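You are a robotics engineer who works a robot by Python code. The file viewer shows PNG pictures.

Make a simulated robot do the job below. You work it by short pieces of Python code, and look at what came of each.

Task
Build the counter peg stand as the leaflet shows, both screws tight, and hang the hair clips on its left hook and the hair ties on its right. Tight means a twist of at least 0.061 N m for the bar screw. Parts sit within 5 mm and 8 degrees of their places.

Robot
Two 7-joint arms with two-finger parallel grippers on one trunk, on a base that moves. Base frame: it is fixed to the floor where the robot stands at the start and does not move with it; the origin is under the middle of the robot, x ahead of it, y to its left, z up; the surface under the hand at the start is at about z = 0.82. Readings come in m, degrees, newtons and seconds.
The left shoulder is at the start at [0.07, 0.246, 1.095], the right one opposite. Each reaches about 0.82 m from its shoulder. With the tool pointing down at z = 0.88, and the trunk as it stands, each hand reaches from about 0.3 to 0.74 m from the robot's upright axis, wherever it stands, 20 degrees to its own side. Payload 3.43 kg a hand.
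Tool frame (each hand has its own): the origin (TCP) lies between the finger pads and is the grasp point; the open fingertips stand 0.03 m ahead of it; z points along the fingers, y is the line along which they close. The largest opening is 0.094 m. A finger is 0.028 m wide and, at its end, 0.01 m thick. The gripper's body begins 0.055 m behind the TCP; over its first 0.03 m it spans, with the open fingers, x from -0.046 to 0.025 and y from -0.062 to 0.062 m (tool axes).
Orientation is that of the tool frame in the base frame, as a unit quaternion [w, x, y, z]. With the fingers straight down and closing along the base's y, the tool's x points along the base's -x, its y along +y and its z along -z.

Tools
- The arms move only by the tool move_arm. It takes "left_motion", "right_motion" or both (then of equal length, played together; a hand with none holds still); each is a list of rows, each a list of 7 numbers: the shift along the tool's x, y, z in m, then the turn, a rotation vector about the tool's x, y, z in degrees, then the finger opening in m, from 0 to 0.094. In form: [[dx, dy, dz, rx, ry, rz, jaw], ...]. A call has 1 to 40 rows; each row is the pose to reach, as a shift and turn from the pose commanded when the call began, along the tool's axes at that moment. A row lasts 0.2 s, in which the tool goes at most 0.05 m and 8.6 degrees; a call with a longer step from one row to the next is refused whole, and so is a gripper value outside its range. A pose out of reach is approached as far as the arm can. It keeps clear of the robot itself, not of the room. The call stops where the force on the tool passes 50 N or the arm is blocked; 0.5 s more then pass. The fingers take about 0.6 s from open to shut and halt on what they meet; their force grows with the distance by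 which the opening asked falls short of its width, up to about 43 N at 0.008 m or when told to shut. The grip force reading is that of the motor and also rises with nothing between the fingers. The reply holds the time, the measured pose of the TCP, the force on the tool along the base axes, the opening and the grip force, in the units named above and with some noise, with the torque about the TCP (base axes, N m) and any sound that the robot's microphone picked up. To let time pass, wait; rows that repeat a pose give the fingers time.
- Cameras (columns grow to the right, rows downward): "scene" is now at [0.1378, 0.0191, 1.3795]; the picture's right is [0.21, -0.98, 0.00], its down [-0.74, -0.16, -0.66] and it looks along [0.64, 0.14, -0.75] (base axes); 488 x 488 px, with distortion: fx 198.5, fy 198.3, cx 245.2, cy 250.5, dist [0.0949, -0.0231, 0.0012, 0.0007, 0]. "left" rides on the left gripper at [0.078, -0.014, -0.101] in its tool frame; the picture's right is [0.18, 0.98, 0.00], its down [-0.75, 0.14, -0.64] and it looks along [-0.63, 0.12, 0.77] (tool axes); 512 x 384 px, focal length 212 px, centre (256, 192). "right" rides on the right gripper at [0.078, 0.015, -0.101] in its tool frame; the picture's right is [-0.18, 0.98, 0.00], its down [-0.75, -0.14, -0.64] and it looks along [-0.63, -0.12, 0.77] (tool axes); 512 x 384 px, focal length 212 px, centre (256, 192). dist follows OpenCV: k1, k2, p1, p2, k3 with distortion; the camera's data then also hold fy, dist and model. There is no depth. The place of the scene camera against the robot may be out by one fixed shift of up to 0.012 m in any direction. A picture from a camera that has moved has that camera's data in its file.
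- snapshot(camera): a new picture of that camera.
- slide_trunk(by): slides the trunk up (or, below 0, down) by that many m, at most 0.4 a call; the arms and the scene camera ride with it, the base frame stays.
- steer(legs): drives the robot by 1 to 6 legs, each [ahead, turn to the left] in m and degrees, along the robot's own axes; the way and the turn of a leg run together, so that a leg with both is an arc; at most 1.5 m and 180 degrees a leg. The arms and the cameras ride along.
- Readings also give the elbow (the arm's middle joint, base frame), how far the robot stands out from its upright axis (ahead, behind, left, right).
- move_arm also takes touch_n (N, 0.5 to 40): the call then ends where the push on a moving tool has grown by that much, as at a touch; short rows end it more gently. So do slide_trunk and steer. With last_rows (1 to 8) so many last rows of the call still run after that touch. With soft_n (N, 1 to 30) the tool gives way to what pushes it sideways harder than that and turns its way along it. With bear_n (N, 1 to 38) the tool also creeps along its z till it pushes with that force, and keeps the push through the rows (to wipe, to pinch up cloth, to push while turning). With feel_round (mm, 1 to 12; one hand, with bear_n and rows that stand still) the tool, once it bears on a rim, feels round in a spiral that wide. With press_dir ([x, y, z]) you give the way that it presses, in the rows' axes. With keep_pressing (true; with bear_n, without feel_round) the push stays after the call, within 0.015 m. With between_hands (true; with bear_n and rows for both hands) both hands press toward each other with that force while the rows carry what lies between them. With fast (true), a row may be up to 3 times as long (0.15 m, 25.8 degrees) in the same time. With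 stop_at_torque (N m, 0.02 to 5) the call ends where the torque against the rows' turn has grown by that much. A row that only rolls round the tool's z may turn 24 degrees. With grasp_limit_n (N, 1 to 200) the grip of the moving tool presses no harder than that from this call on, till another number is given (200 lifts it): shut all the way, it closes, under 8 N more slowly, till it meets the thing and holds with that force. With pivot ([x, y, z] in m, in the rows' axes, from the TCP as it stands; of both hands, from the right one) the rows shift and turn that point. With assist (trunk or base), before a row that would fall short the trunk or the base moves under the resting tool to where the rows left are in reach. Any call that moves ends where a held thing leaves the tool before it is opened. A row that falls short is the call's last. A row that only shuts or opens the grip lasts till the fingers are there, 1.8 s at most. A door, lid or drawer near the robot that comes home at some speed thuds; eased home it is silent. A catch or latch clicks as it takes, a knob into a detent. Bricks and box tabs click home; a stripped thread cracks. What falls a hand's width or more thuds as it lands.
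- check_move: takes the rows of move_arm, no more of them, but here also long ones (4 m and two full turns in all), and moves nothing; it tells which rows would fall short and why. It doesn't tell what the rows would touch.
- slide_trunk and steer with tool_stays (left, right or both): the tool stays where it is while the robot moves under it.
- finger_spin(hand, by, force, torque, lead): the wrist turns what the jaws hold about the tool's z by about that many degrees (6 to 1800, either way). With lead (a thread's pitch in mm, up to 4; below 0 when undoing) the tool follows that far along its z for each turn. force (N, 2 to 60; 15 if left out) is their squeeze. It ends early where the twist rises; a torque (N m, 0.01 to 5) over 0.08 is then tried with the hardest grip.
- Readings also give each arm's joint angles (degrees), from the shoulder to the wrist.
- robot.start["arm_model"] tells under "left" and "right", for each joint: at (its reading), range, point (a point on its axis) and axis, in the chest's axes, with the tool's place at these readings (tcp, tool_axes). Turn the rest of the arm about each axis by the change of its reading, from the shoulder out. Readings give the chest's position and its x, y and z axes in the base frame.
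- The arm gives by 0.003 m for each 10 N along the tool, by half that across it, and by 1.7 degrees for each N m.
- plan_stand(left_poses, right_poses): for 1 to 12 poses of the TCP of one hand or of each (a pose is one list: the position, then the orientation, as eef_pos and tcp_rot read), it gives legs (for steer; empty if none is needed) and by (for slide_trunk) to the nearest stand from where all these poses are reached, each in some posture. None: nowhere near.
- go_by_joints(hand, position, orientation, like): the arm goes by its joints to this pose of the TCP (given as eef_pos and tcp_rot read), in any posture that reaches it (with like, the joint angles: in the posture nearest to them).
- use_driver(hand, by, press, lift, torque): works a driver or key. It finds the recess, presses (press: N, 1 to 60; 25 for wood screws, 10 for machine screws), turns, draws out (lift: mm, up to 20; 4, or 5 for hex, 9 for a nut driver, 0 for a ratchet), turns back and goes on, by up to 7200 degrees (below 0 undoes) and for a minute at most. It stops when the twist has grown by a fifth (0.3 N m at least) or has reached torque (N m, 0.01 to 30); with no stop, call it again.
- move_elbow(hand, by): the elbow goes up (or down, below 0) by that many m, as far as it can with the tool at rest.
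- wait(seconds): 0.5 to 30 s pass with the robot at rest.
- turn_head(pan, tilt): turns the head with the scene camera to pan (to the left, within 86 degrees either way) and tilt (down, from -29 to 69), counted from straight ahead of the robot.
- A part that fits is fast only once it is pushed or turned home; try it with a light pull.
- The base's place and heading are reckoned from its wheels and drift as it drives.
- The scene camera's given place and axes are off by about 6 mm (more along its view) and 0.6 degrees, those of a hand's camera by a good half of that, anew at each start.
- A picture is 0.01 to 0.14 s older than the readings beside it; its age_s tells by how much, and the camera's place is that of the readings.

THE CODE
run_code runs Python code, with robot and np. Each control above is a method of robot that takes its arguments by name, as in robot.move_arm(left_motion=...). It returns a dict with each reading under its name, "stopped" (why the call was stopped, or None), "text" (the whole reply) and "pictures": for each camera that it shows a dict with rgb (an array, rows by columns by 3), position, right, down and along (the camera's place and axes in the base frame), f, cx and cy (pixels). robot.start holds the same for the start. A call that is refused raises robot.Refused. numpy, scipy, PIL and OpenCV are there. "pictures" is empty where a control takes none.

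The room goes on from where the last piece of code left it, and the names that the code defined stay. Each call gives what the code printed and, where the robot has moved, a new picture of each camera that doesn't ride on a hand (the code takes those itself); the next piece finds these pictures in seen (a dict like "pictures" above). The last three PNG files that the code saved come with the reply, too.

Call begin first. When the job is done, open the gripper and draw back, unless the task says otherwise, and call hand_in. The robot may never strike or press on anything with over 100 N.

Request:
begin()

```text
The code runs in /workdir/runs/start0.
time: 0.0
left_eef_pos: [0.4491, 0.39, 1.1274]
left_tcp_rot: [0.0, 0.0, 1.0, 0.0]
left_contact_force: [-0.1, 0.1, 0.8]
left_moment: [-0.01, -0.02, -0.01]
left_width: 0.094
left_gripper_force: 0.1
left_joint angles: [166.5, -8.0, -30.3, 96.3, 40.9, -90.8, -4.9]
left_elbow: [0.1631, 0.2213, 1.3709]
right_eef_pos: [0.4878, 0.0107, 1.081]
right_tcp_rot: [0.0, 0.0, 1.0, 0.001]
right_contact_force: [0.1, -0.1, -0.3]
right_moment: [-0.01, 0.02, -0.02]
right_width: 0.0939
right_gripper_force: 0.0
right_joint angles: [106.3, 12.5, 98.4, 78.6, 55.5, 131.8, -159.2]
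right_elbow: [0.3437, -0.2794, 1.1821]
trunk travel left (down, up): [-0.675, 0.165]
robot x, y, heading: [0.0004, -0.0007, 0.4]
stands out: [0.545, 0.272, 0.452, 0.349]
chest position: [-0.0003, -0.0002, 1.0945]
chest axes: [[1.0, 0.0, -0.0001], [0.0, 1.0, -0.0001], [0.0001, 0.0001, 1.0]]
head pan, tilt: [12.3, 49.0]
at 0 s; pictures: scene
```

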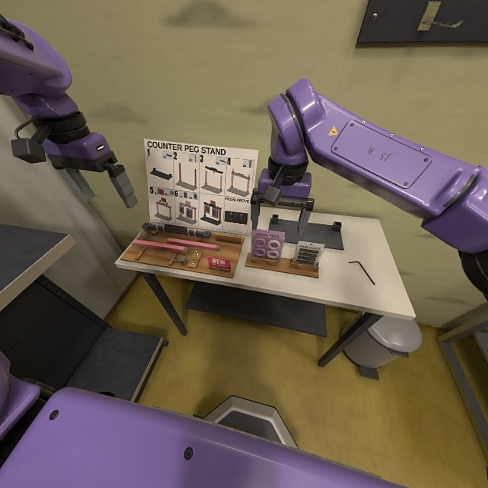

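```python
from PIL import Image
import cv2, json
print(robot.start.keys())
print(json.dumps(robot.start['arm_model'], default=lambda o: np.asarray(o).tolist()))
def save(p, name, scale=1, crop=None):
    im = p['rgb'] if isinstance(p, dict) else p
    im = Image.fromarray(np.asarray(im).astype(np.uint8))
    if crop: im = im.crop(crop)
    if scale!=1: im = im.resize((int(im.width*scale), int(im.height*scale)), Image.LANCZOS)
    im.save(name)
s = robot.snapshot(camera='scene'); print(s['text'])
print({k:v for k,v in s['pictures']['scene'].items() if k!='rgb'})
save(s['pictures']['scene'],'a.png',4,(110,120,410,320))
l = robot.snapshot(camera='left'); save(l['pictures']['left'],'l.png',2)
r = robot.snapshot(camera='right'); save(r['pictures']['right'],'r.png',2)
print({k:v for k,v in l['pictures']['left'].items() if k!='rgb'})
```

```text
dict_keys(['stopped', 'text', 'time', 'left_eef_pos', 'left_tcp_rot', 'left_contact_force', 'left_moment', 'left_width', 'left_gripper_force', 'left_joint angles', 'left_elbow', 'right_eef_pos', 'right_tcp_rot', 'right_contact_force', 'right_moment', 'right_width', 'right_gripper_force', 'right_joint angles', 'right_elbow', 'trunk travel left (down, up)', 'robot x, y, heading', 'stands out', 'chest position', 'chest axes', 'head pan, tilt', 'pictures', 'arm_model'])
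{"left": {"at": [166.45, -7.98, -30.32, 96.31, 40.9, -90.83, -4.93], "range": [[-66.0, 170.0], [-23.0, 147.0], [-147.0, 147.0], [2.0, 144.0], [-164.0, 164.0], [-164.0, 164.0], [-172.0, 172.0]], "point": [[0.0698, 0.177, 0.0001], [0.0698, 0.2462, 0.0001], [0.09, 0.2341, 0.0837], [0.1623, 0.2208, 0.2749], [0.2603, 0.2732, 0.2773], [0.4479, 0.3897, 0.2229], [0.4479, 0.3897, 0.1679]], "axis": [[0.0, -1.0, -0.0001], [-0.9722, 0.0, 0.2341], [-0.2318, 0.1388, -0.9628], [-0.4628, 0.8548, 0.2347], [-0.8249, -0.5122, 0.2389], [0.0743, -0.8628, 0.5], [-0.0004, -0.0002, 1.0]], "slides": [false, false, false, false, false, false, false], "tcp": [0.448, 0.3897, 0.0329], "tool_axes": [[-1.0, 0.0, -0.0004], [0.0, 1.0, 0.0002], [0.0004, 0.0002, -1.0]]}, "right": {"at": [106.29, 12.53, 98.37, 78.56, 55.53, 131.81, -159.22], "range": [[-66.0, 170.0], [-23.0, 147.0], [-147.0, 147.0], [2.0, 144.0], [-164.0, 164.0], [-164.0, 164.0], [-172.0, 172.0]], "point": [[0.0698, -0.1772, 0.0001], [0.0698, -0.2464, 0.0001], [0.1512, -0.2652, 0.0239], [0.346, -0.2806, 0.0853], [0.4095, -0.1959, 0.1189], [0.4886, 0.0096, 0.1759], [0.4886, 0.0097, 0.1209]], "axis": [[0.0, -1.0, -0.0001], [0.2807, 0.0001, -0.9598], [0.9369, -0.217, 0.274], [-0.308, -0.1422, 0.9407], [0.3478, 0.9035, 0.2505], [-0.3072, 0.8102, -0.4991], [-0.0006, 0.0011, -1.0]], "slides": [false, false, false, false, false, false, false], "tcp": [0.4885, 0.0098, -0.0141], "tool_axes": [[-1.0, 0.0004, 0.0006], [0.0004, 1.0, 0.0011], [-0.0006, 0.0011, -1.0]]}}
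taken
{'position': array([0.1378, 0.0191, 1.3795]), 'right': array([ 2.126e-01, -9.771e-01,  1.000e-04]), 'down': array([-0.7376, -0.1605, -0.6559]), 'along': array([ 0.6409,  0.1394, -0.7549]), 'f': 198.5, 'cx': 245.2, 'cy': 250.5, 'fy': 198.3, 'dist': array([ 0.0949, -0.0231,  0.0012,  0.0007,  0.    ]), 'model': 'radial', 'age_s': 0.089}
{'position': array([0.3698, 0.377 , 1.2292]), 'right': array([-1.838e-01,  9.830e-01, -6.000e-04]), 'down': array([0.7531, 0.1413, 0.6426]), 'along': array([ 0.6317,  0.1177, -0.7662]), 'f': 211.7, 'cx': 256.0, 'cy': 192.0, 'age_s': 0.088}
at 0 s; pictures: a.png, l.png, r.png
```

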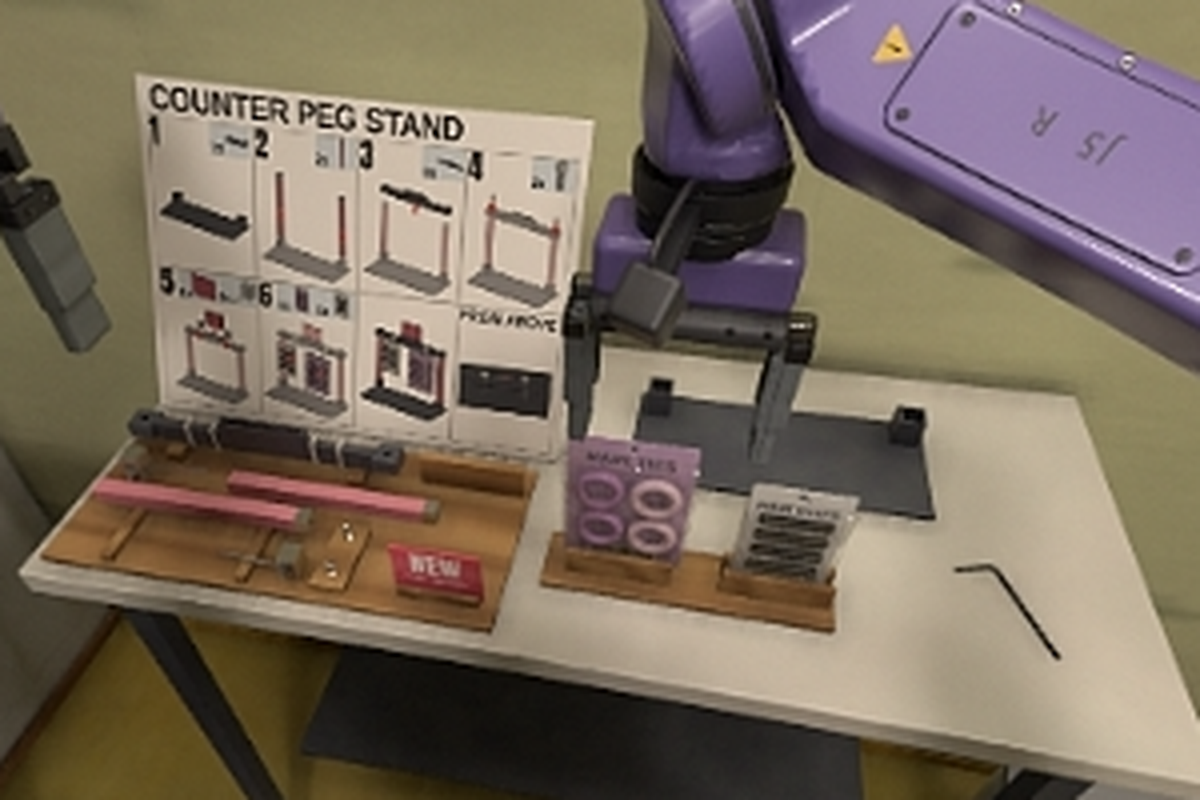

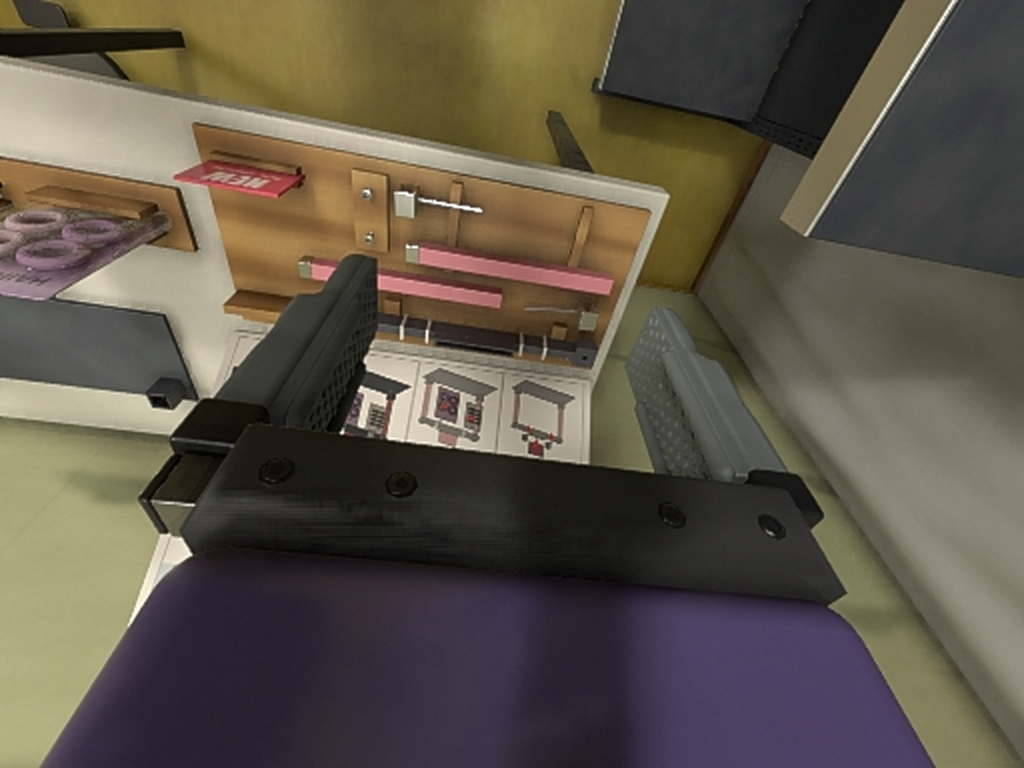

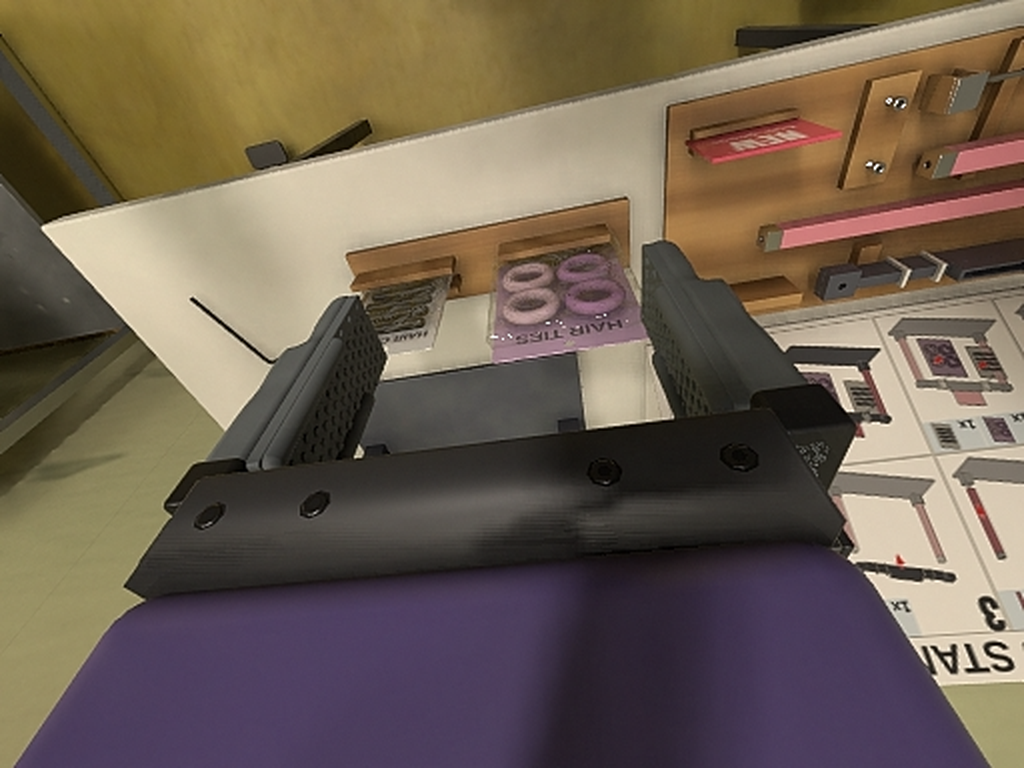

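```python
from scipy.spatial.transform import Rotation as Rot
from PIL import ImageDraw
np.set_printoptions(precision=4, suppress=True, linewidth=150)
def q2R(q): 
    q=np.asarray(q,float); return Rot.from_quat([q[1],q[2],q[3],q[0]]).as_matrix()
def R2q(R):
    q=Rot.from_matrix(R).as_quat(); return [float(q[3]),float(q[0]),float(q[1]),float(q[2])]
def ray(p,u,v):
    if 'dist' in p and p.get('dist') is not None:
        K=np.array([[p['f'],0,p['cx']],[0,p.get('fy',p['f']),p['cy']],[0,0,1]])
        x,y=cv2.undistortPoints(np.array([[[u,v]]],float),K,np.asarray(p['dist']))[0,0]
    else:
        x=(u-p['cx'])/p['f']; y=(v-p['cy'])/p['f']
    d=x*np.asarray(p['right'])+y*np.asarray(p['down'])+np.asarray(p['along'])
    return np.asarray(p['position'],float), d/np.linalg.norm(d)
def onz(p,u,v,z):
    o,d=ray(p,u,v); return o+d*(z-o[2])/d[2]
def proj(p,X):
    X=np.atleast_2d(X)-p['position']
    c=np.stack([X@p['right'],X@p['down'],X@p['along']],1)
    K=np.array([[p['f'],0,p['cx']],[0,p.get('fy',p['f']),p['cy']],[0,0,1]])
    uv,_=cv2.projectPoints(c,np.zeros(3),np.zeros(3),K,np.asarray(p['dist'],float) if 'dist' in p else np.zeros(5))
    return uv.reshape(-1,2)
def tri(obs):
    A=np.zeros((3,3)); b=np.zeros(3); rs=[]
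    for p,u,v in obs:
        o,d=ray(p,u,v); M=np.eye(3)-np.outer(d,d); A+=M; b+=M@o; rs.append((o,M))
    X=np.linalg.solve(A,b)
    return X,[round(float(np.linalg.norm(M@(X-o))),4) for o,M in rs]
S0=s['pictures']['scene'];L0=l['pictures']['left'];R0=r['pictures']['right']
def sa(x,y): return (S0,110+x/4,120+y/4)
print('tray corner front right',tri([sa(492,630),(L0,192/2,124/2),(R0,667/2,105/2)]))
print('screw front',tri([sa(329,568),(L0,367/2,193/2),(R0,897/2,102/2)]))
print('screw back',tri([sa(347,531),(L0,369/2,238/2),(R0,876/2,167/2)]))
print('table fl',tri([sa(20,572),(L0,669/2,194/2)]))
print('key end',tri([sa(1058,657),(R0,192/2,298/2)]))
for n,xy in dict(tbl_br=(1077,397),key_bend=(992,567),key_short=(955,570),base_fr=(935,517),base_br=(925,420),base_bl=(641,395),leaf_bl=(163,410),leaf_br=(555,460)).items(): print(n,onz(*sa(*xy),0.82))
print(onz(S0,415,317,0.82))
```

```text
tray corner front right (array([0.4751, 0.1298, 0.8302]), [0.0066, 0.0022, 0.008])
screw front (array([0.4974, 0.2747, 0.8472]), [0.0057, 0.0008, 0.0062])
screw back (array([0.5377, 0.2751, 0.8472]), [0.0062, 0.0002, 0.0062])
table fl (array([0.4544, 0.5338, 0.834 ]), [0.0001, 0.0001])
key end (array([ 0.5365, -0.2856,  0.8507]), [0.0023, 0.0023])
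tbl_br [ 0.8993 -0.3836  0.82  ]
key_bend [ 0.6457 -0.2705  0.82  ]
key_short [ 0.6355 -0.2401  0.82  ]
base_fr [ 0.696 -0.23   0.82 ]
base_br [ 0.8325 -0.233   0.82  ]
base_bl [0.8136 0.0554 0.82  ]
leaf_bl [0.6805 0.5395 0.82  ]
leaf_br [0.6963 0.126  0.82  ]
[ 0.475  -0.3877  0.82  ]
at 0 s; pictures: none, as the robot has not moved
```

```python
ST={'last':robot.start}
JAW={'left':0.094,'right':0.094}
def upd(r):
    if 'left_eef_pos' in r: ST['last']=r
    return r
def pose(h):
    r=ST['last']; return np.array(r[h+'_eef_pos'],float), q2R(r[h+'_tcp_rot'])
def brief(r,h=None):
    for hh in ([h] if h else ['left','right']):
        R=q2R(r[hh+'_tcp_rot'])
        print(hh,'t',r['time'],'pos',np.array(r[hh+'_eef_pos']),'x',R[:,0].round(3),'z',R[:,2].round(3),'F',r[hh+'_contact_force'],'M',r[hh+'_moment'],'w',r[hh+'_width'],'g',r[hh+'_gripper_force'],'J',r[hh+'_joint angles'])
    if r.get('stopped'): print('STOPPED:',r['stopped'])
    for k in r:
        if k not in robot.start and k not in('pictures',): print('  ',k,':',r[k])
def mkrows(p0,R0,wps,jaw0,step=0.035,ang=7.0):
    rows=[];pp,Rp=p0,R0
    for (p,R,j) in wps:
        p=np.asarray(p,float)
        rv=Rot.from_matrix(Rp.T@R).as_rotvec()
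        n=max(1,int(np.ceil(max(np.linalg.norm(p-pp)/step,np.degrees(np.linalg.norm(rv))/ang))))
        for i in range(1,n+1):
            t=i/n; pi=pp+(p-pp)*t; Ri=Rp@Rot.from_rotvec(rv*t).as_matrix()
            rows.append([*map(float,R0.T@(pi-p0)),*map(float,np.degrees(Rot.from_matrix(R0.T@Ri).as_rotvec())),float(j)])
        pp,Rp=p,R
    return rows
def goto(h,p=None,R=None,jaw=None,step=0.035,ang=7.0,quiet=False,hold=0,**kw):
    p0,R0=pose(h)
    if p is None: p=p0
    if R is None: R=R0
    if jaw is not None: JAW[h]=jaw
    rows=mkrows(p0,R0,[(p,R,JAW[h])],JAW[h],step,ang)
    rows+= [rows[-1]]*hold
    assert len(rows)<=40, len(rows)
    r=upd(robot.move_arm(**{h+'_motion':rows},**kw))
    if not quiet or r.get('stopped'): brief(r,h)
    return r
def chk(h,wps):
    p0,R0=pose(h)
    rows=mkrows(p0,R0,[(p,R,JAW[h]) for p,R in wps],JAW[h],0.1,20)
    r=robot.check_move(**{h+'_motion':rows}); print(r['text']); return r
def Rxz(x,z):
    z=np.asarray(z,float);z=z/np.linalg.norm(z);x=np.asarray(x,float);x=x-z*(x@z);x/=np.linalg.norm(x)
    return np.stack([x,np.cross(z,x),z],1)
def rot(axis,deg): 
    a={'x':[1,0,0],'y':[0,1,0],'z':[0,0,1]}[axis] if isinstance(axis,str) else axis
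    a=np.asarray(a,float); return Rot.from_rotvec(a/np.linalg.norm(a)*np.radians(deg)).as_matrix()
DOWN=Rxz([-1,0,0],[0,0,-1])
PICS={}
def snap(cam,name=None,scale=2,crop=None,flip=False,file=None):
    p=robot.snapshot(camera=cam)['pictures'][cam]
    if name: PICS[name]=p
    if file is not False:
        im=p['rgb'][::-1,::-1] if flip else p['rgb']
        save(im,file or ((name or cam)+'.png'),scale,crop)
    return p
Rl=rot('y',-65)@DOWN
print(Rl)
chk('left',[([0.55,0.36,1.03],Rl)])
```

```text
[[-0.4226  0.      0.9063]
 [ 0.      1.      0.    ]
 [-0.9063  0.     -0.4226]]
every row is in reach
at 0 s; pictures: scene
```

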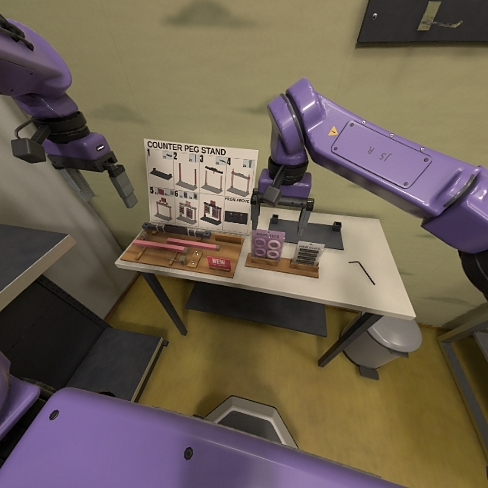

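```python
goto('left',[0.55,0.36,1.04],Rl)
snap('left','leaf1',2.5,flip=True);
```

```text
left t 2.9 pos [0.5496 0.3593 1.0402] x [-0.421 -0.001 -0.907] z [ 0.907 -0.002 -0.421] F [0.5, -0.2, 0.2] M [0.04, 0.0, -0.01] w 0.094 g 0.0 J [161.7, -7.3, -24.4, 128.3, 149.6, -45.4, -128.7]
   left joints allow a turn about the tool's z of : [30.0, -330.0]
at 3 s; pictures: scene, leaf1.png
```

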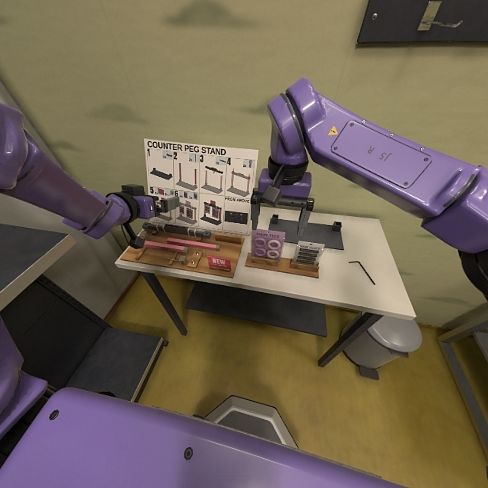

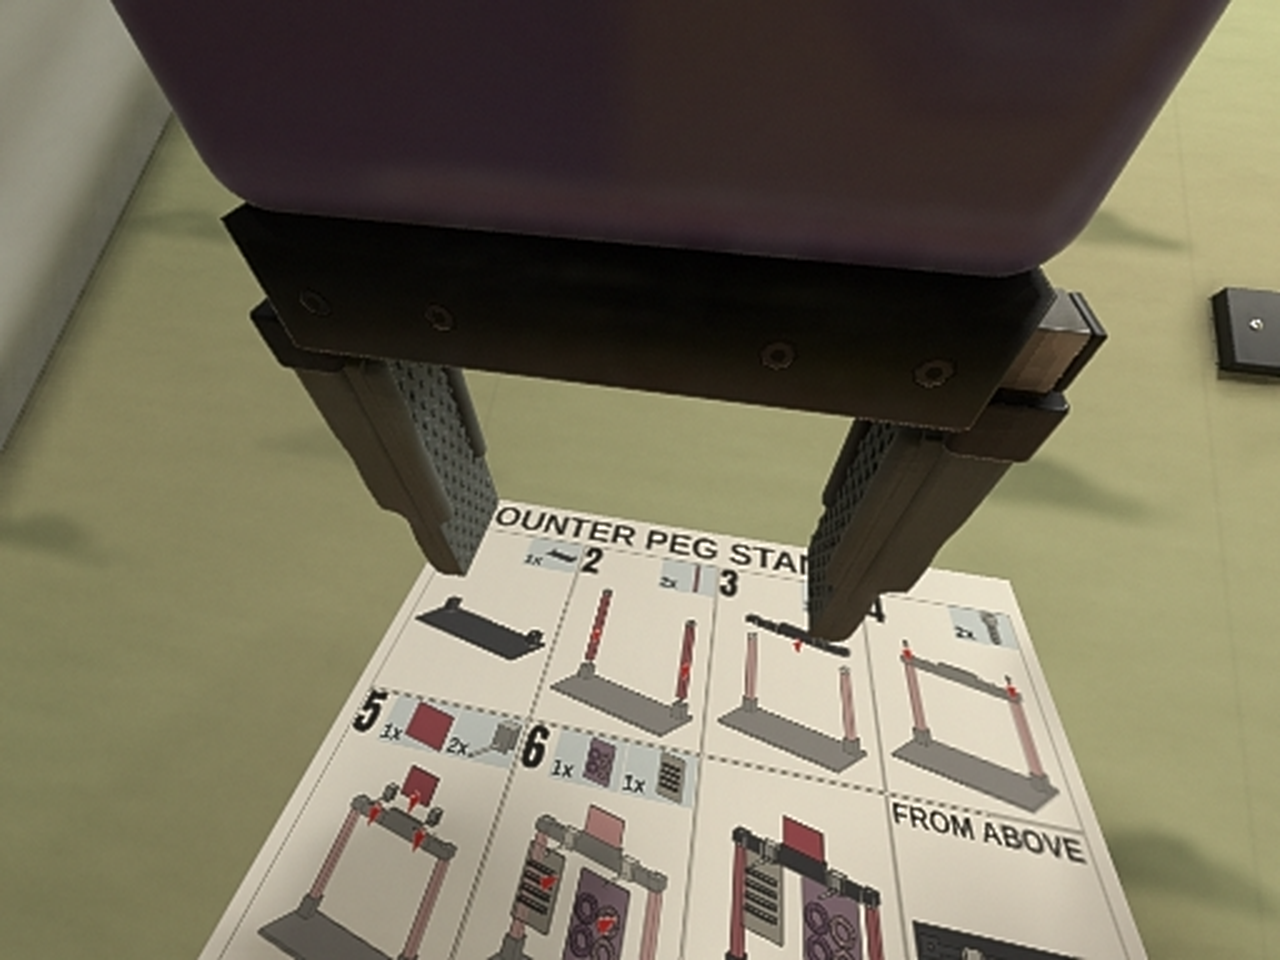

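```python
def fl(p,x,y,s=2.5): # pixel of flipped, scaled image
    return (p,511.5-x/s,383.5-y/s)
P=PICS['leaf1']
print('top right',tri([sa(594,120),fl(P,1010,580)]))
print('top left',tri([sa(136,74),fl(P,499,500)]))
print('bottom left',tri([sa(163,410),(L0,590/2,380/2)]))
print('bottom right',tri([sa(555,460),(L0,236/2,331/2)]))
```

```text
top right (array([0.8284, 0.1219, 1.0861]), [0.0037, 0.0037])
top left (array([0.8116, 0.5113, 1.0884]), [0.0136, 0.0136])
bottom left (array([0.6738, 0.5313, 0.8291]), [0.0017, 0.0017])
bottom right (array([0.679 , 0.1234, 0.8344]), [0.0021, 0.0021])
at 3 s; pictures: none, as the robot has not moved
```

```python
LB=np.array([0.677,0.531,0.83]); Lu=np.array([0,-1.,0]); Lv=np.array([0.487,0,0.873]); Ln=np.array([-0.873,0,0.487])
def rect(p,O,U,V,u0,u1,v0,v1,res):
    us=np.arange(u0,u1,res); vs=np.arange(v1,v0,-res)
    UU,VV=np.meshgrid(us,vs)
    X=np.asarray(O)+UU[...,None]*np.asarray(U)+VV[...,None]*np.asarray(V)
    Xc=X-p['position']; a=Xc@p['along']; x=Xc@p['right']/a; y=Xc@p['down']/a
    if 'dist' in p:
        k1,k2,p1,p2,k3=p['dist']; r2=x*x+y*y; f=1+k1*r2+k2*r2*r2
        x,y=x*f+2*p1*x*y+p2*(r2+2*x*x), y*f+p1*(r2+2*y*y)+2*p2*x*y
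    mu=(x*p['f']+p['cx']).astype(np.float32); mv=(y*p.get('fy',p['f'])+p['cy']).astype(np.float32)
    mu[a<=0]=-10
    return cv2.remap(np.ascontiguousarray(p['rgb']),mu,mv,cv2.INTER_CUBIC)
def snapavg(cam,name=None,n=4):
    ps=[robot.snapshot(camera=cam)['pictures'][cam] for i in range(n)]
    p=dict(ps[-1]); p['rgb']=np.mean([q['rgb'].astype(float) for q in ps],0).round().astype(np.uint8)
    for k in ('position','right','down','along'): p[k]=np.mean([q[k] for q in ps],0)
    if name: PICS[name]=p
    return p
CAM={'left':np.array([0.078,-0.014,-0.101]),'right':np.array([0.078,0.015,-0.101])}
Rl2=rot('y',-41)@DOWN
def leafview(u,v,name,d=0.2):
    c=LB+u*Lu+v*Lv+d*Ln
    goto('left',c-Rl2@CAM['left'],Rl2)
    p=snapavg('left',name)
    save(rect(p,LB,Lu,Lv,u-0.13,u+0.13,v-0.09,v+0.09,0.0002),name+'.png')
leafview(0.11,0.20,'lf_a')
leafview(0.31,0.20,'lf_b')
```

```text
left t 4.7 pos [0.723  0.4359 1.0769] x [-0.756  0.001 -0.654] z [ 0.654 -0.003 -0.756] F [1.1, -0.4, 0.4] M [0.03, 0.02, 0.0] w 0.094 g 0.1 J [129.8, 2.5, -34.9, 57.4, 67.6, -53.3, -31.2]
   left joints allow a turn about the tool's z of : [150.0, -200.0]
left t 6.5 pos [0.7272 0.2351 1.0762] x [-0.755 -0.002 -0.656] z [ 0.656  0.007 -0.755] F [-0.7, 0.4, 0.0] M [0.0, 0.01, 0.02] w 0.094 g 0.0 J [137.7, -17.6, -21.7, 69.7, 53.7, -40.9, -11.9]
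   left joints allow a turn about the tool's z of : [220.0, 0.0]
at 6 s; pictures: scene, lf_a.png, lf_b.png
```

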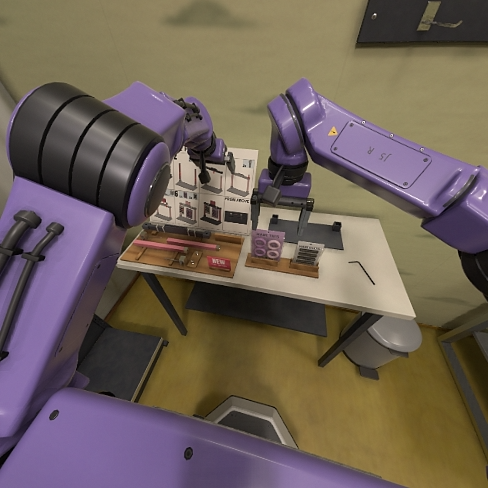

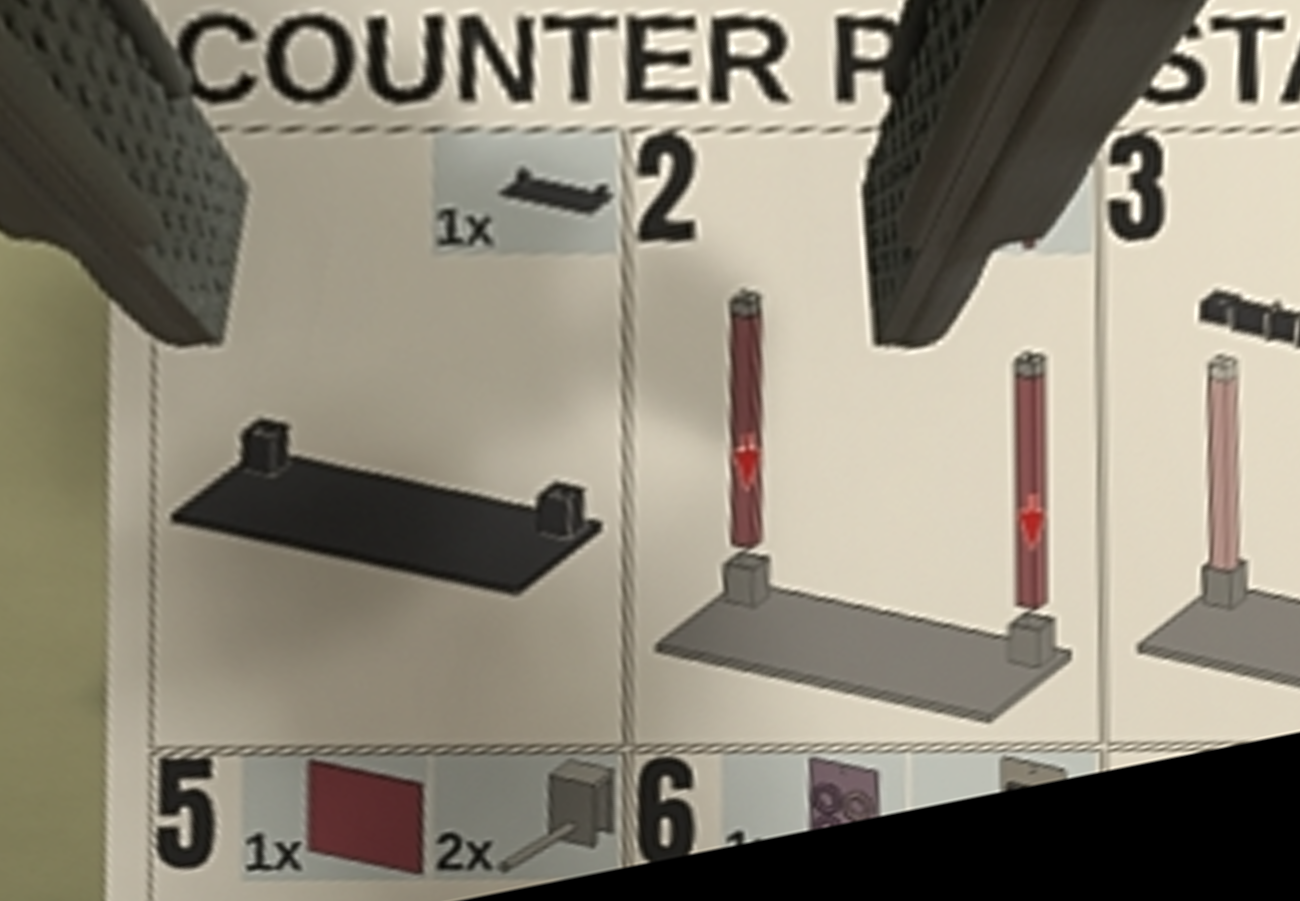

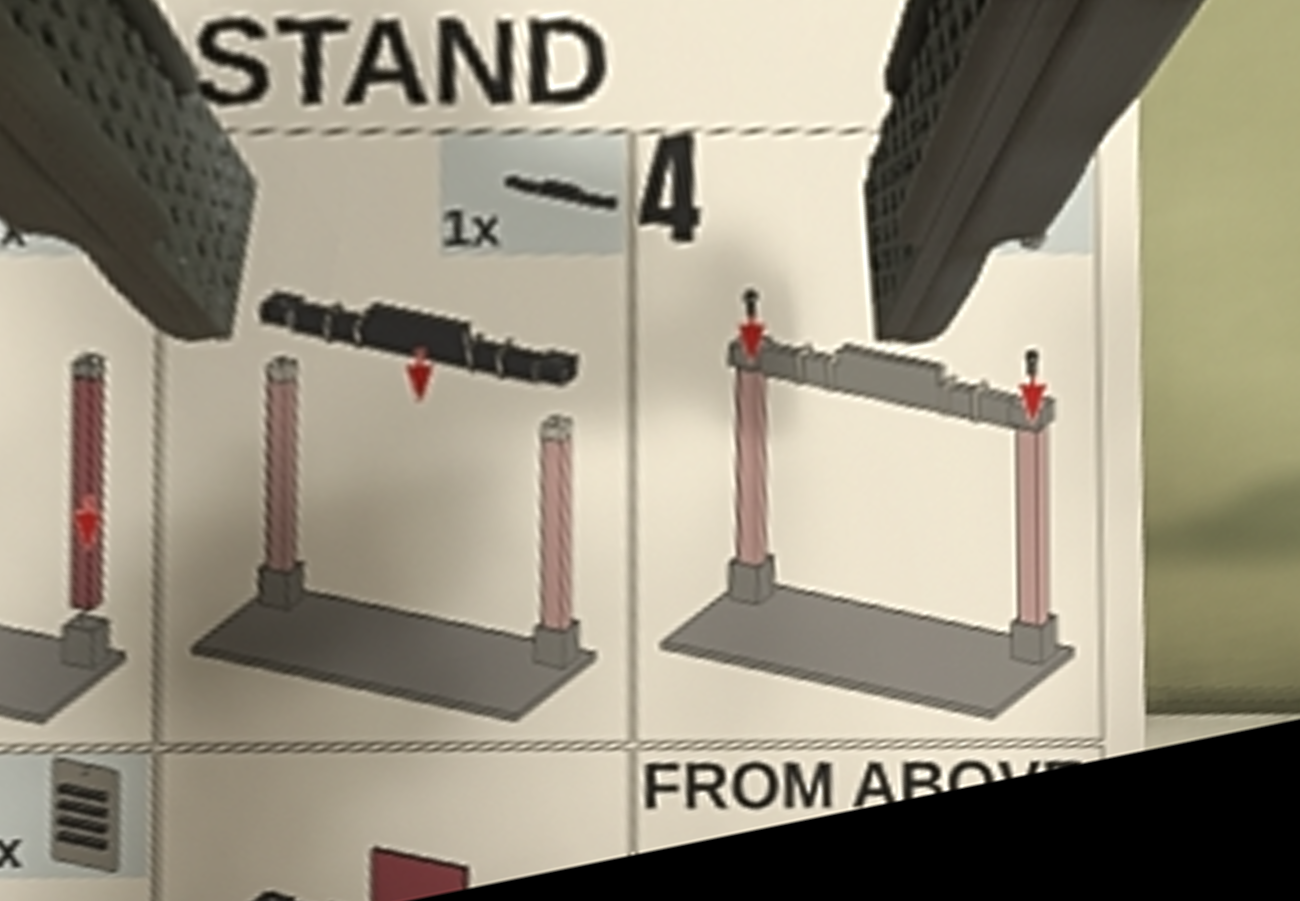

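```python
leafview(0.31,0.07,'lf_d')
leafview(0.11,0.07,'lf_c')
```

```text
left t 7.9 pos [0.6621 0.2338 0.9646] x [-0.755  0.001 -0.656] z [ 0.656  0.004 -0.755] F [-0.5, -0.3, 0.1] M [-0.01, -0.02, -0.01] w 0.094 g 0.1 J [142.8, -8.6, -5.0, 94.8, 45.3, -10.9, -32.1]
   left joints allow a turn about the tool's z of : [240.0, -80.0]
left t 9.7 pos [0.661  0.4358 0.9604] x [-0.752  0.003 -0.659] z [ 0.659 -0.003 -0.752] F [-0.1, -0.2, -0.3] M [-0.02, -0.01, 0.01] w 0.094 g 0.0 J [140.4, 20.7, -11.3, 84.4, 34.1, -19.1, -45.7]
   left joints allow a turn about the tool's z of : [200.0, -240.0]
at 10 s; pictures: scene, lf_d.png, lf_c.png
```

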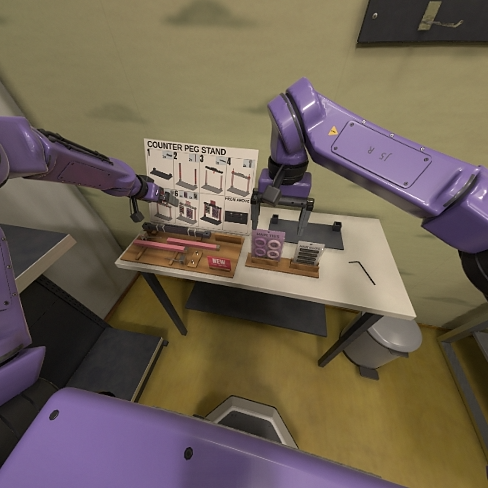

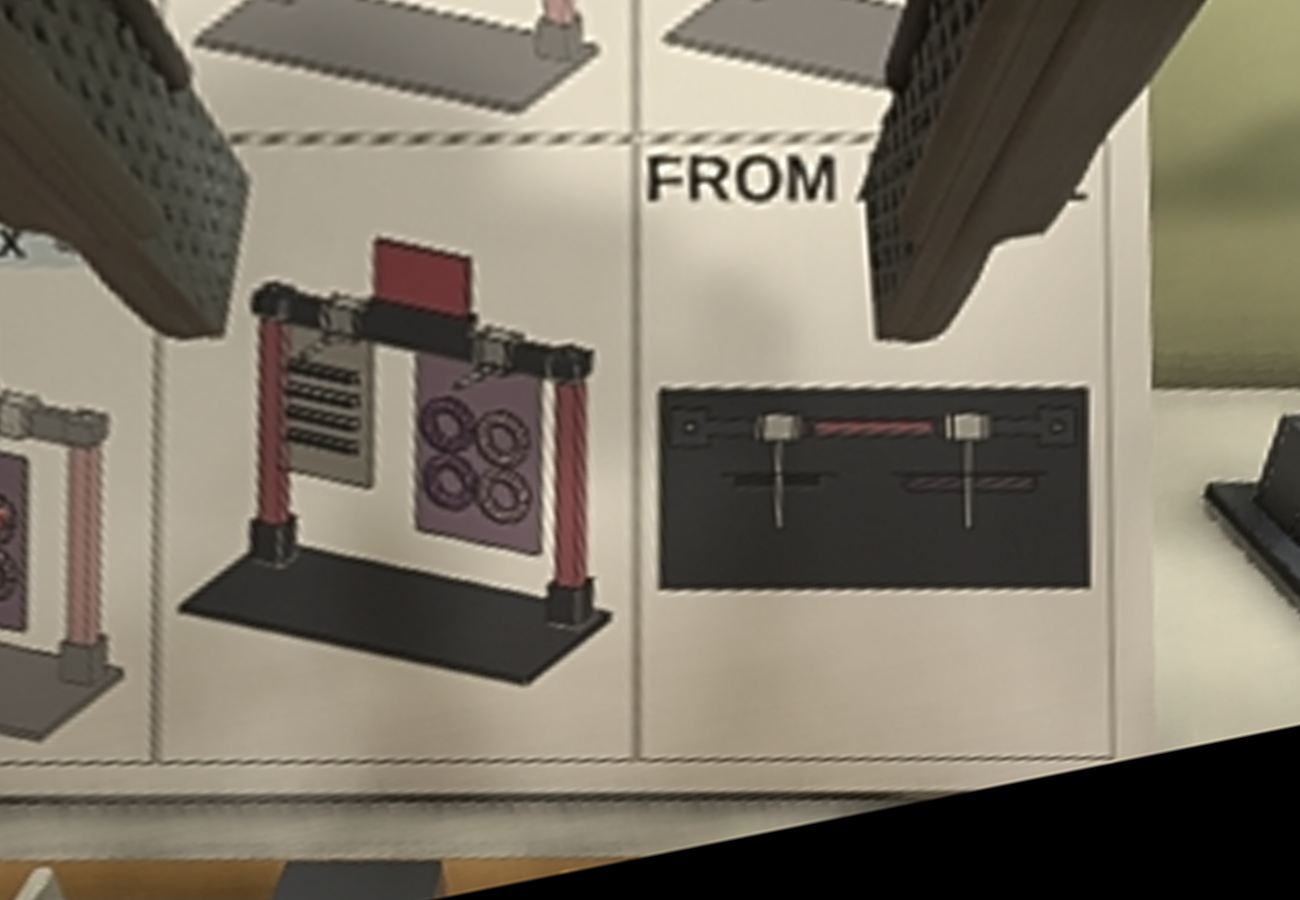

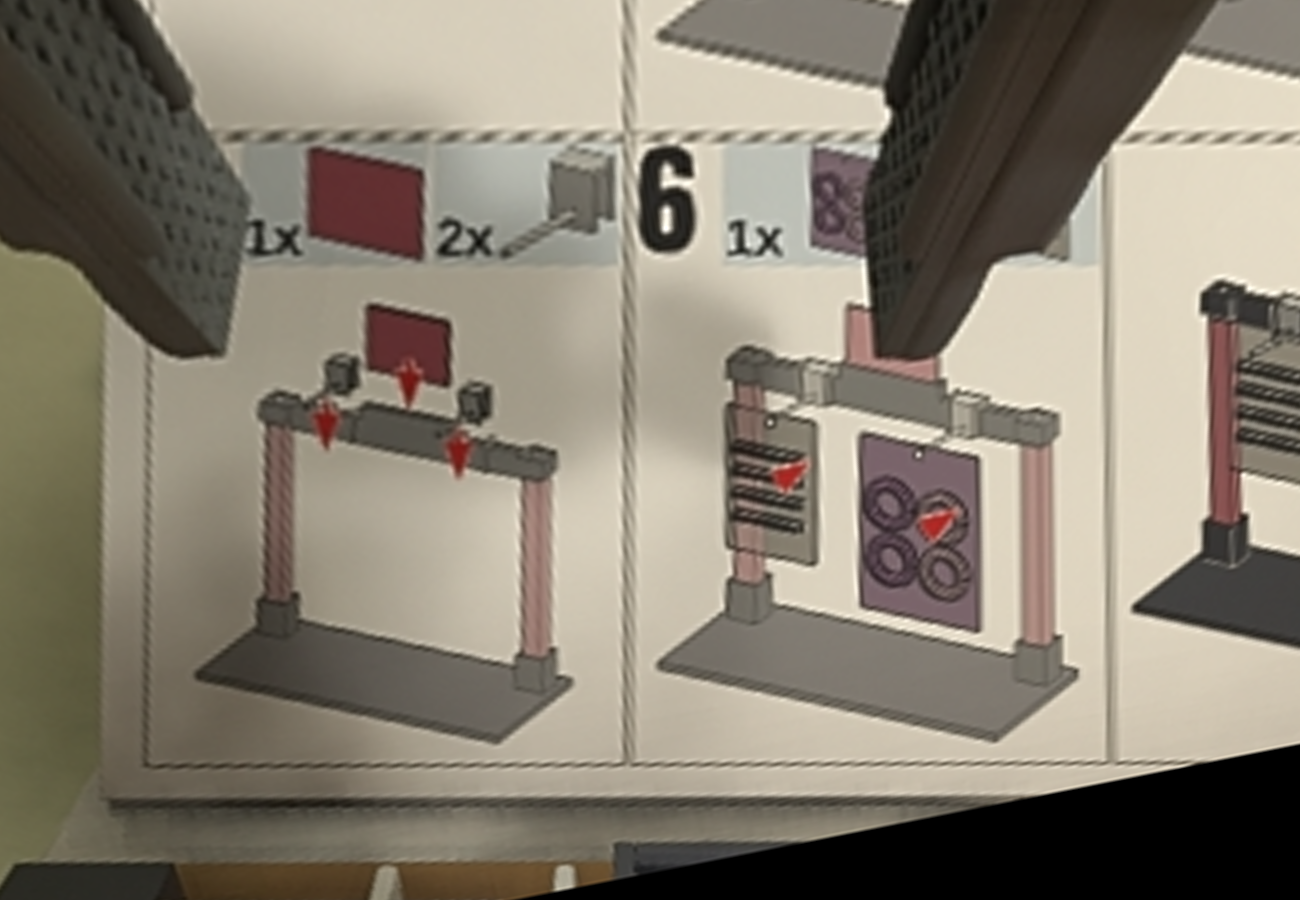

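```python
goto('left',[0.55,0.42,0.98],rot('y',5)@DOWN)
p=snapavg('left','t1'); save(p['rgb'][::-1,::-1],'t1.png',2.5)
goto('left',[0.55,0.28,0.98],rot('y',5)@DOWN)
p=snapavg('left','t2'); save(p['rgb'][::-1,::-1],'t2.png',2.5)
```

```text
left t 11.7 pos [0.5508 0.4203 0.9814] x [-0.996  0.     0.09 ] z [-0.09   0.    -0.996] F [0.8, 0.3, -0.4] M [-0.01, 0.03, -0.02] w 0.094 g 0.2 J [137.0, 4.2, -24.8, 74.7, 36.2, -82.1, -3.3]
   left joints allow a turn about the tool's z of : [220.0, -180.0]
left t 13.3 pos [0.5506 0.2811 0.9804] x [-0.996  0.     0.086] z [-0.086 -0.004 -0.996] F [-0.5, 1.1, -0.5] M [0.0, 0.0, 0.01] w 0.094 g 0.1 J [142.0, -9.9, -15.7, 84.2, 40.8, -78.7, 6.4]
   left joints allow a turn about the tool's z of : [280.0, -60.0]
at 13 s; pictures: scene, t1.png, t2.png
```

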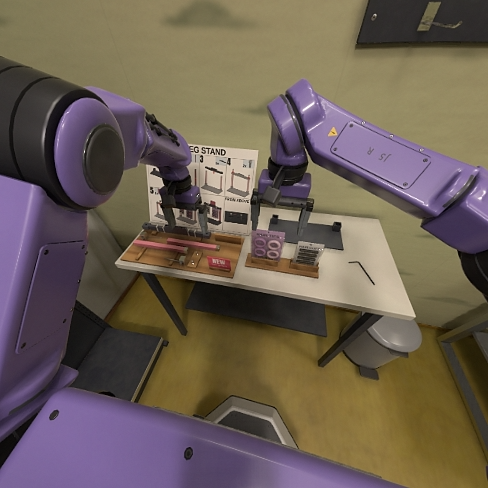

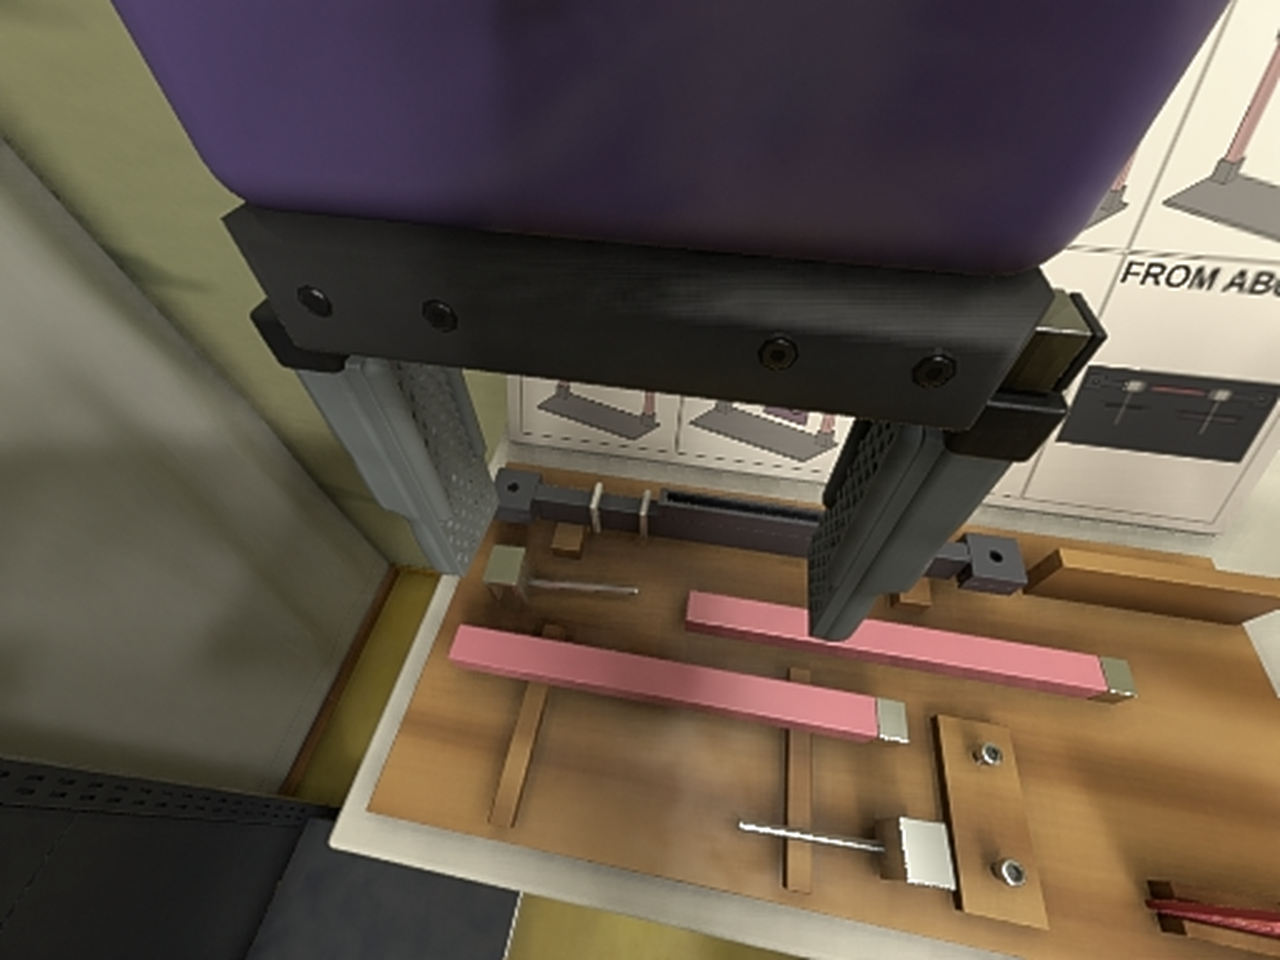

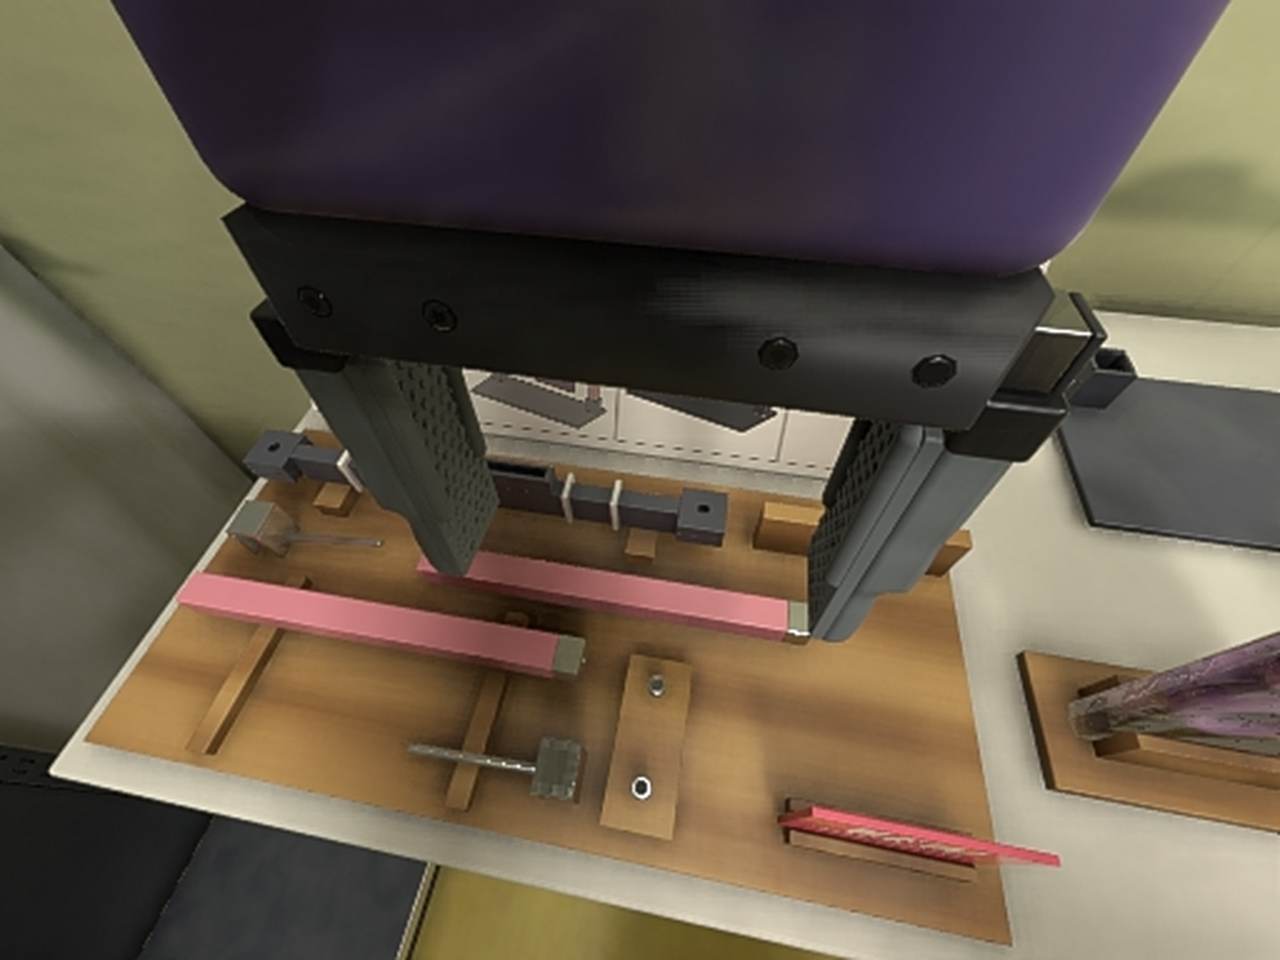

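```python
import time
print('side shelf corner',tri([(S0,76,241),(L0,782/2,220/2)]))
print('side shelf low corner',tri([(S0,166,341),(L0,597/2,85/2)]))
print('leg L foot',tri([(S0,185,334),(L0,553/2,113/2)]))
for z in (0.0,0.15,0.3): print(z,'shelf',onz(S0,186,308,z),onz(S0,327,337,z),'legR',onz(S0,321,366,z),'base',onz(S0,232,396,z),onz(S0,276,408,z),'bin',onz(S0,368,376,z))
T1,T2=PICS['t1'],PICS['t2']
for n,a,b in [('screw f',(1010,872),(642,788)),('screw b',(989,755),(657,685)),('bar hole L',(514,488),(274,447)),('bar hole R',(996,556),(703,509)),
 ('tray FL',(369,809),(86,741)),('table FL',(330,845),(50,773)),('post1 end back top',(459,625),(194,572)),('post1 metal back top',(904,701),(585,639)),('post1 metal front top',(908,737),(579,674)),('post1 end front top',(449,655),(180,596)),
 ('hookF tip',(741,825),(410,748)),('hookB tip',(636,591),(381,543))]:
    print(n,tri([fl(T1,*a),fl(T2,*b)]))
print(robot.snapshot(camera='left').keys())
print(ST['last']['text'])
```

```text
side shelf corner (array([0.4276, 0.5589, 0.9625]), [0.001, 0.001])
side shelf low corner (array([0.4303, 0.5828, 0.0617]), [0.0003, 0.0003])
leg L foot (array([0.5057, 0.5043, 0.0094]), [0.0008, 0.0008])
0.0 shelf [0.6766 0.5765 0.    ] [ 0.6912 -0.4069  0.    ] legR [ 0.5142 -0.3608  0.    ] base [0.2613 0.1203 0.    ] [ 0.2645 -0.1197  0.    ] bin [ 0.5278 -0.6157 -0.    ]
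0.15 shelf [0.6181 0.5159 0.15  ] [ 0.631  -0.3606  0.15  ] legR [ 0.4732 -0.3195  0.15  ] base [0.2479 0.1093 0.15  ] [ 0.2507 -0.1046  0.15  ] bin [ 0.4854 -0.5467  0.15  ]
0.3 shelf [0.5595 0.4553 0.3   ] [ 0.5709 -0.3143  0.3   ] legR [ 0.4323 -0.2782  0.3   ] base [0.2345 0.0983 0.3   ] [ 0.237  -0.0896  0.3   ] bin [ 0.443  -0.4777  0.3   ]
screw f (array([0.5005, 0.2732, 0.8419]), [0.0001, 0.0001])
screw b (array([0.5403, 0.2738, 0.8424]), [0.0005, 0.0005])
bar hole L (array([0.6235, 0.5038, 0.859 ]), [0.0001, 0.0001])
bar hole R (array([0.625 , 0.2645, 0.8601]), [0.0001, 0.0001])
tray FL (array([0.4741, 0.528 , 0.8227]), [0.0002, 0.0002])
table FL (array([0.4589, 0.5422, 0.8145]), [0.0002, 0.0002])
post1 end back top (array([0.5512, 0.5095, 0.8477]), [0.0, 0.0])
post1 metal back top (array([0.5531, 0.3091, 0.8495]), [0.0001, 0.0001])
post1 metal front top (array([0.5387, 0.3082, 0.8479]), [0.0008, 0.0008])
post1 end front top (array([0.5384, 0.5096, 0.8458]), [0.0007, 0.0007])
hookF tip (array([0.4971, 0.3724, 0.8403]), [0.0002, 0.0002])
hookB tip (array([0.5875, 0.4318, 0.8366]), [0.0002, 0.0002])
dict_keys(['stopped', 'text', 'taken', 'pictures'])
time: 13.3
left_eef_pos: [0.5506, 0.2811, 0.9804]
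left_tcp_rot: [-0.043, 0.0, 0.999, -0.002]
left_contact_force: [-0.5, 1.1, -0.5]
left_moment: [0.0, 0.0, 0.01]
left_width: 0.094
left_gripper_force: 0.1
left_joint angles: [142.0, -9.9, -15.7, 84.2, 40.8, -78.7, 6.4]
left_elbow: [0.2694, 0.2051, 1.3033]
right_eef_pos: [0.488, 0.0112, 1.0808]
right_tcp_rot: [-0.001, 0.0, 1.0, 0.0]
right_contact_force: [0.4, 0.0, 0.5]
right_moment: [-0.01, 0.0, -0.01]
right_width: 0.0939
right_gripper_force: 0.1
right_joint angles: [106.2, 12.5, 98.4, 78.6, 55.5, 131.7, -159.1]
right_elbow: [0.3437, -0.2794, 1.1821]
left joints allow a turn about the tool's z of: [280.0, -60.0]
trunk travel left (down, up): [-0.675, 0.165]
robot x, y, heading: [0.0004, -0.0007, 0.4]
stands out: [0.615, 0.272, 0.343, 0.348]
chest position: [-0.0005, 0.0009, 1.0956]
chest axes: [[1.0, 0.0, -0.0002], [0.0, 1.0, -0.0005], [0.0002, 0.0005, 1.0]]
head pan, tilt: [12.3, 49.0]
at 13 s; pictures: none, as the robot has not moved
```

```python
r=upd(robot.turn_head(pan=70,tilt=35)); a=snap('scene','roomL',file=False)
r=upd(robot.turn_head(pan=-60,tilt=40)); b=snap('scene','roomR',file=False)
r=upd(robot.turn_head(pan=5,tilt=45))
save(np.hstack([a['rgb'],b['rgb']]),'room.png',1.5)
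```

```text
at 19 s; pictures: scene, room.png
```

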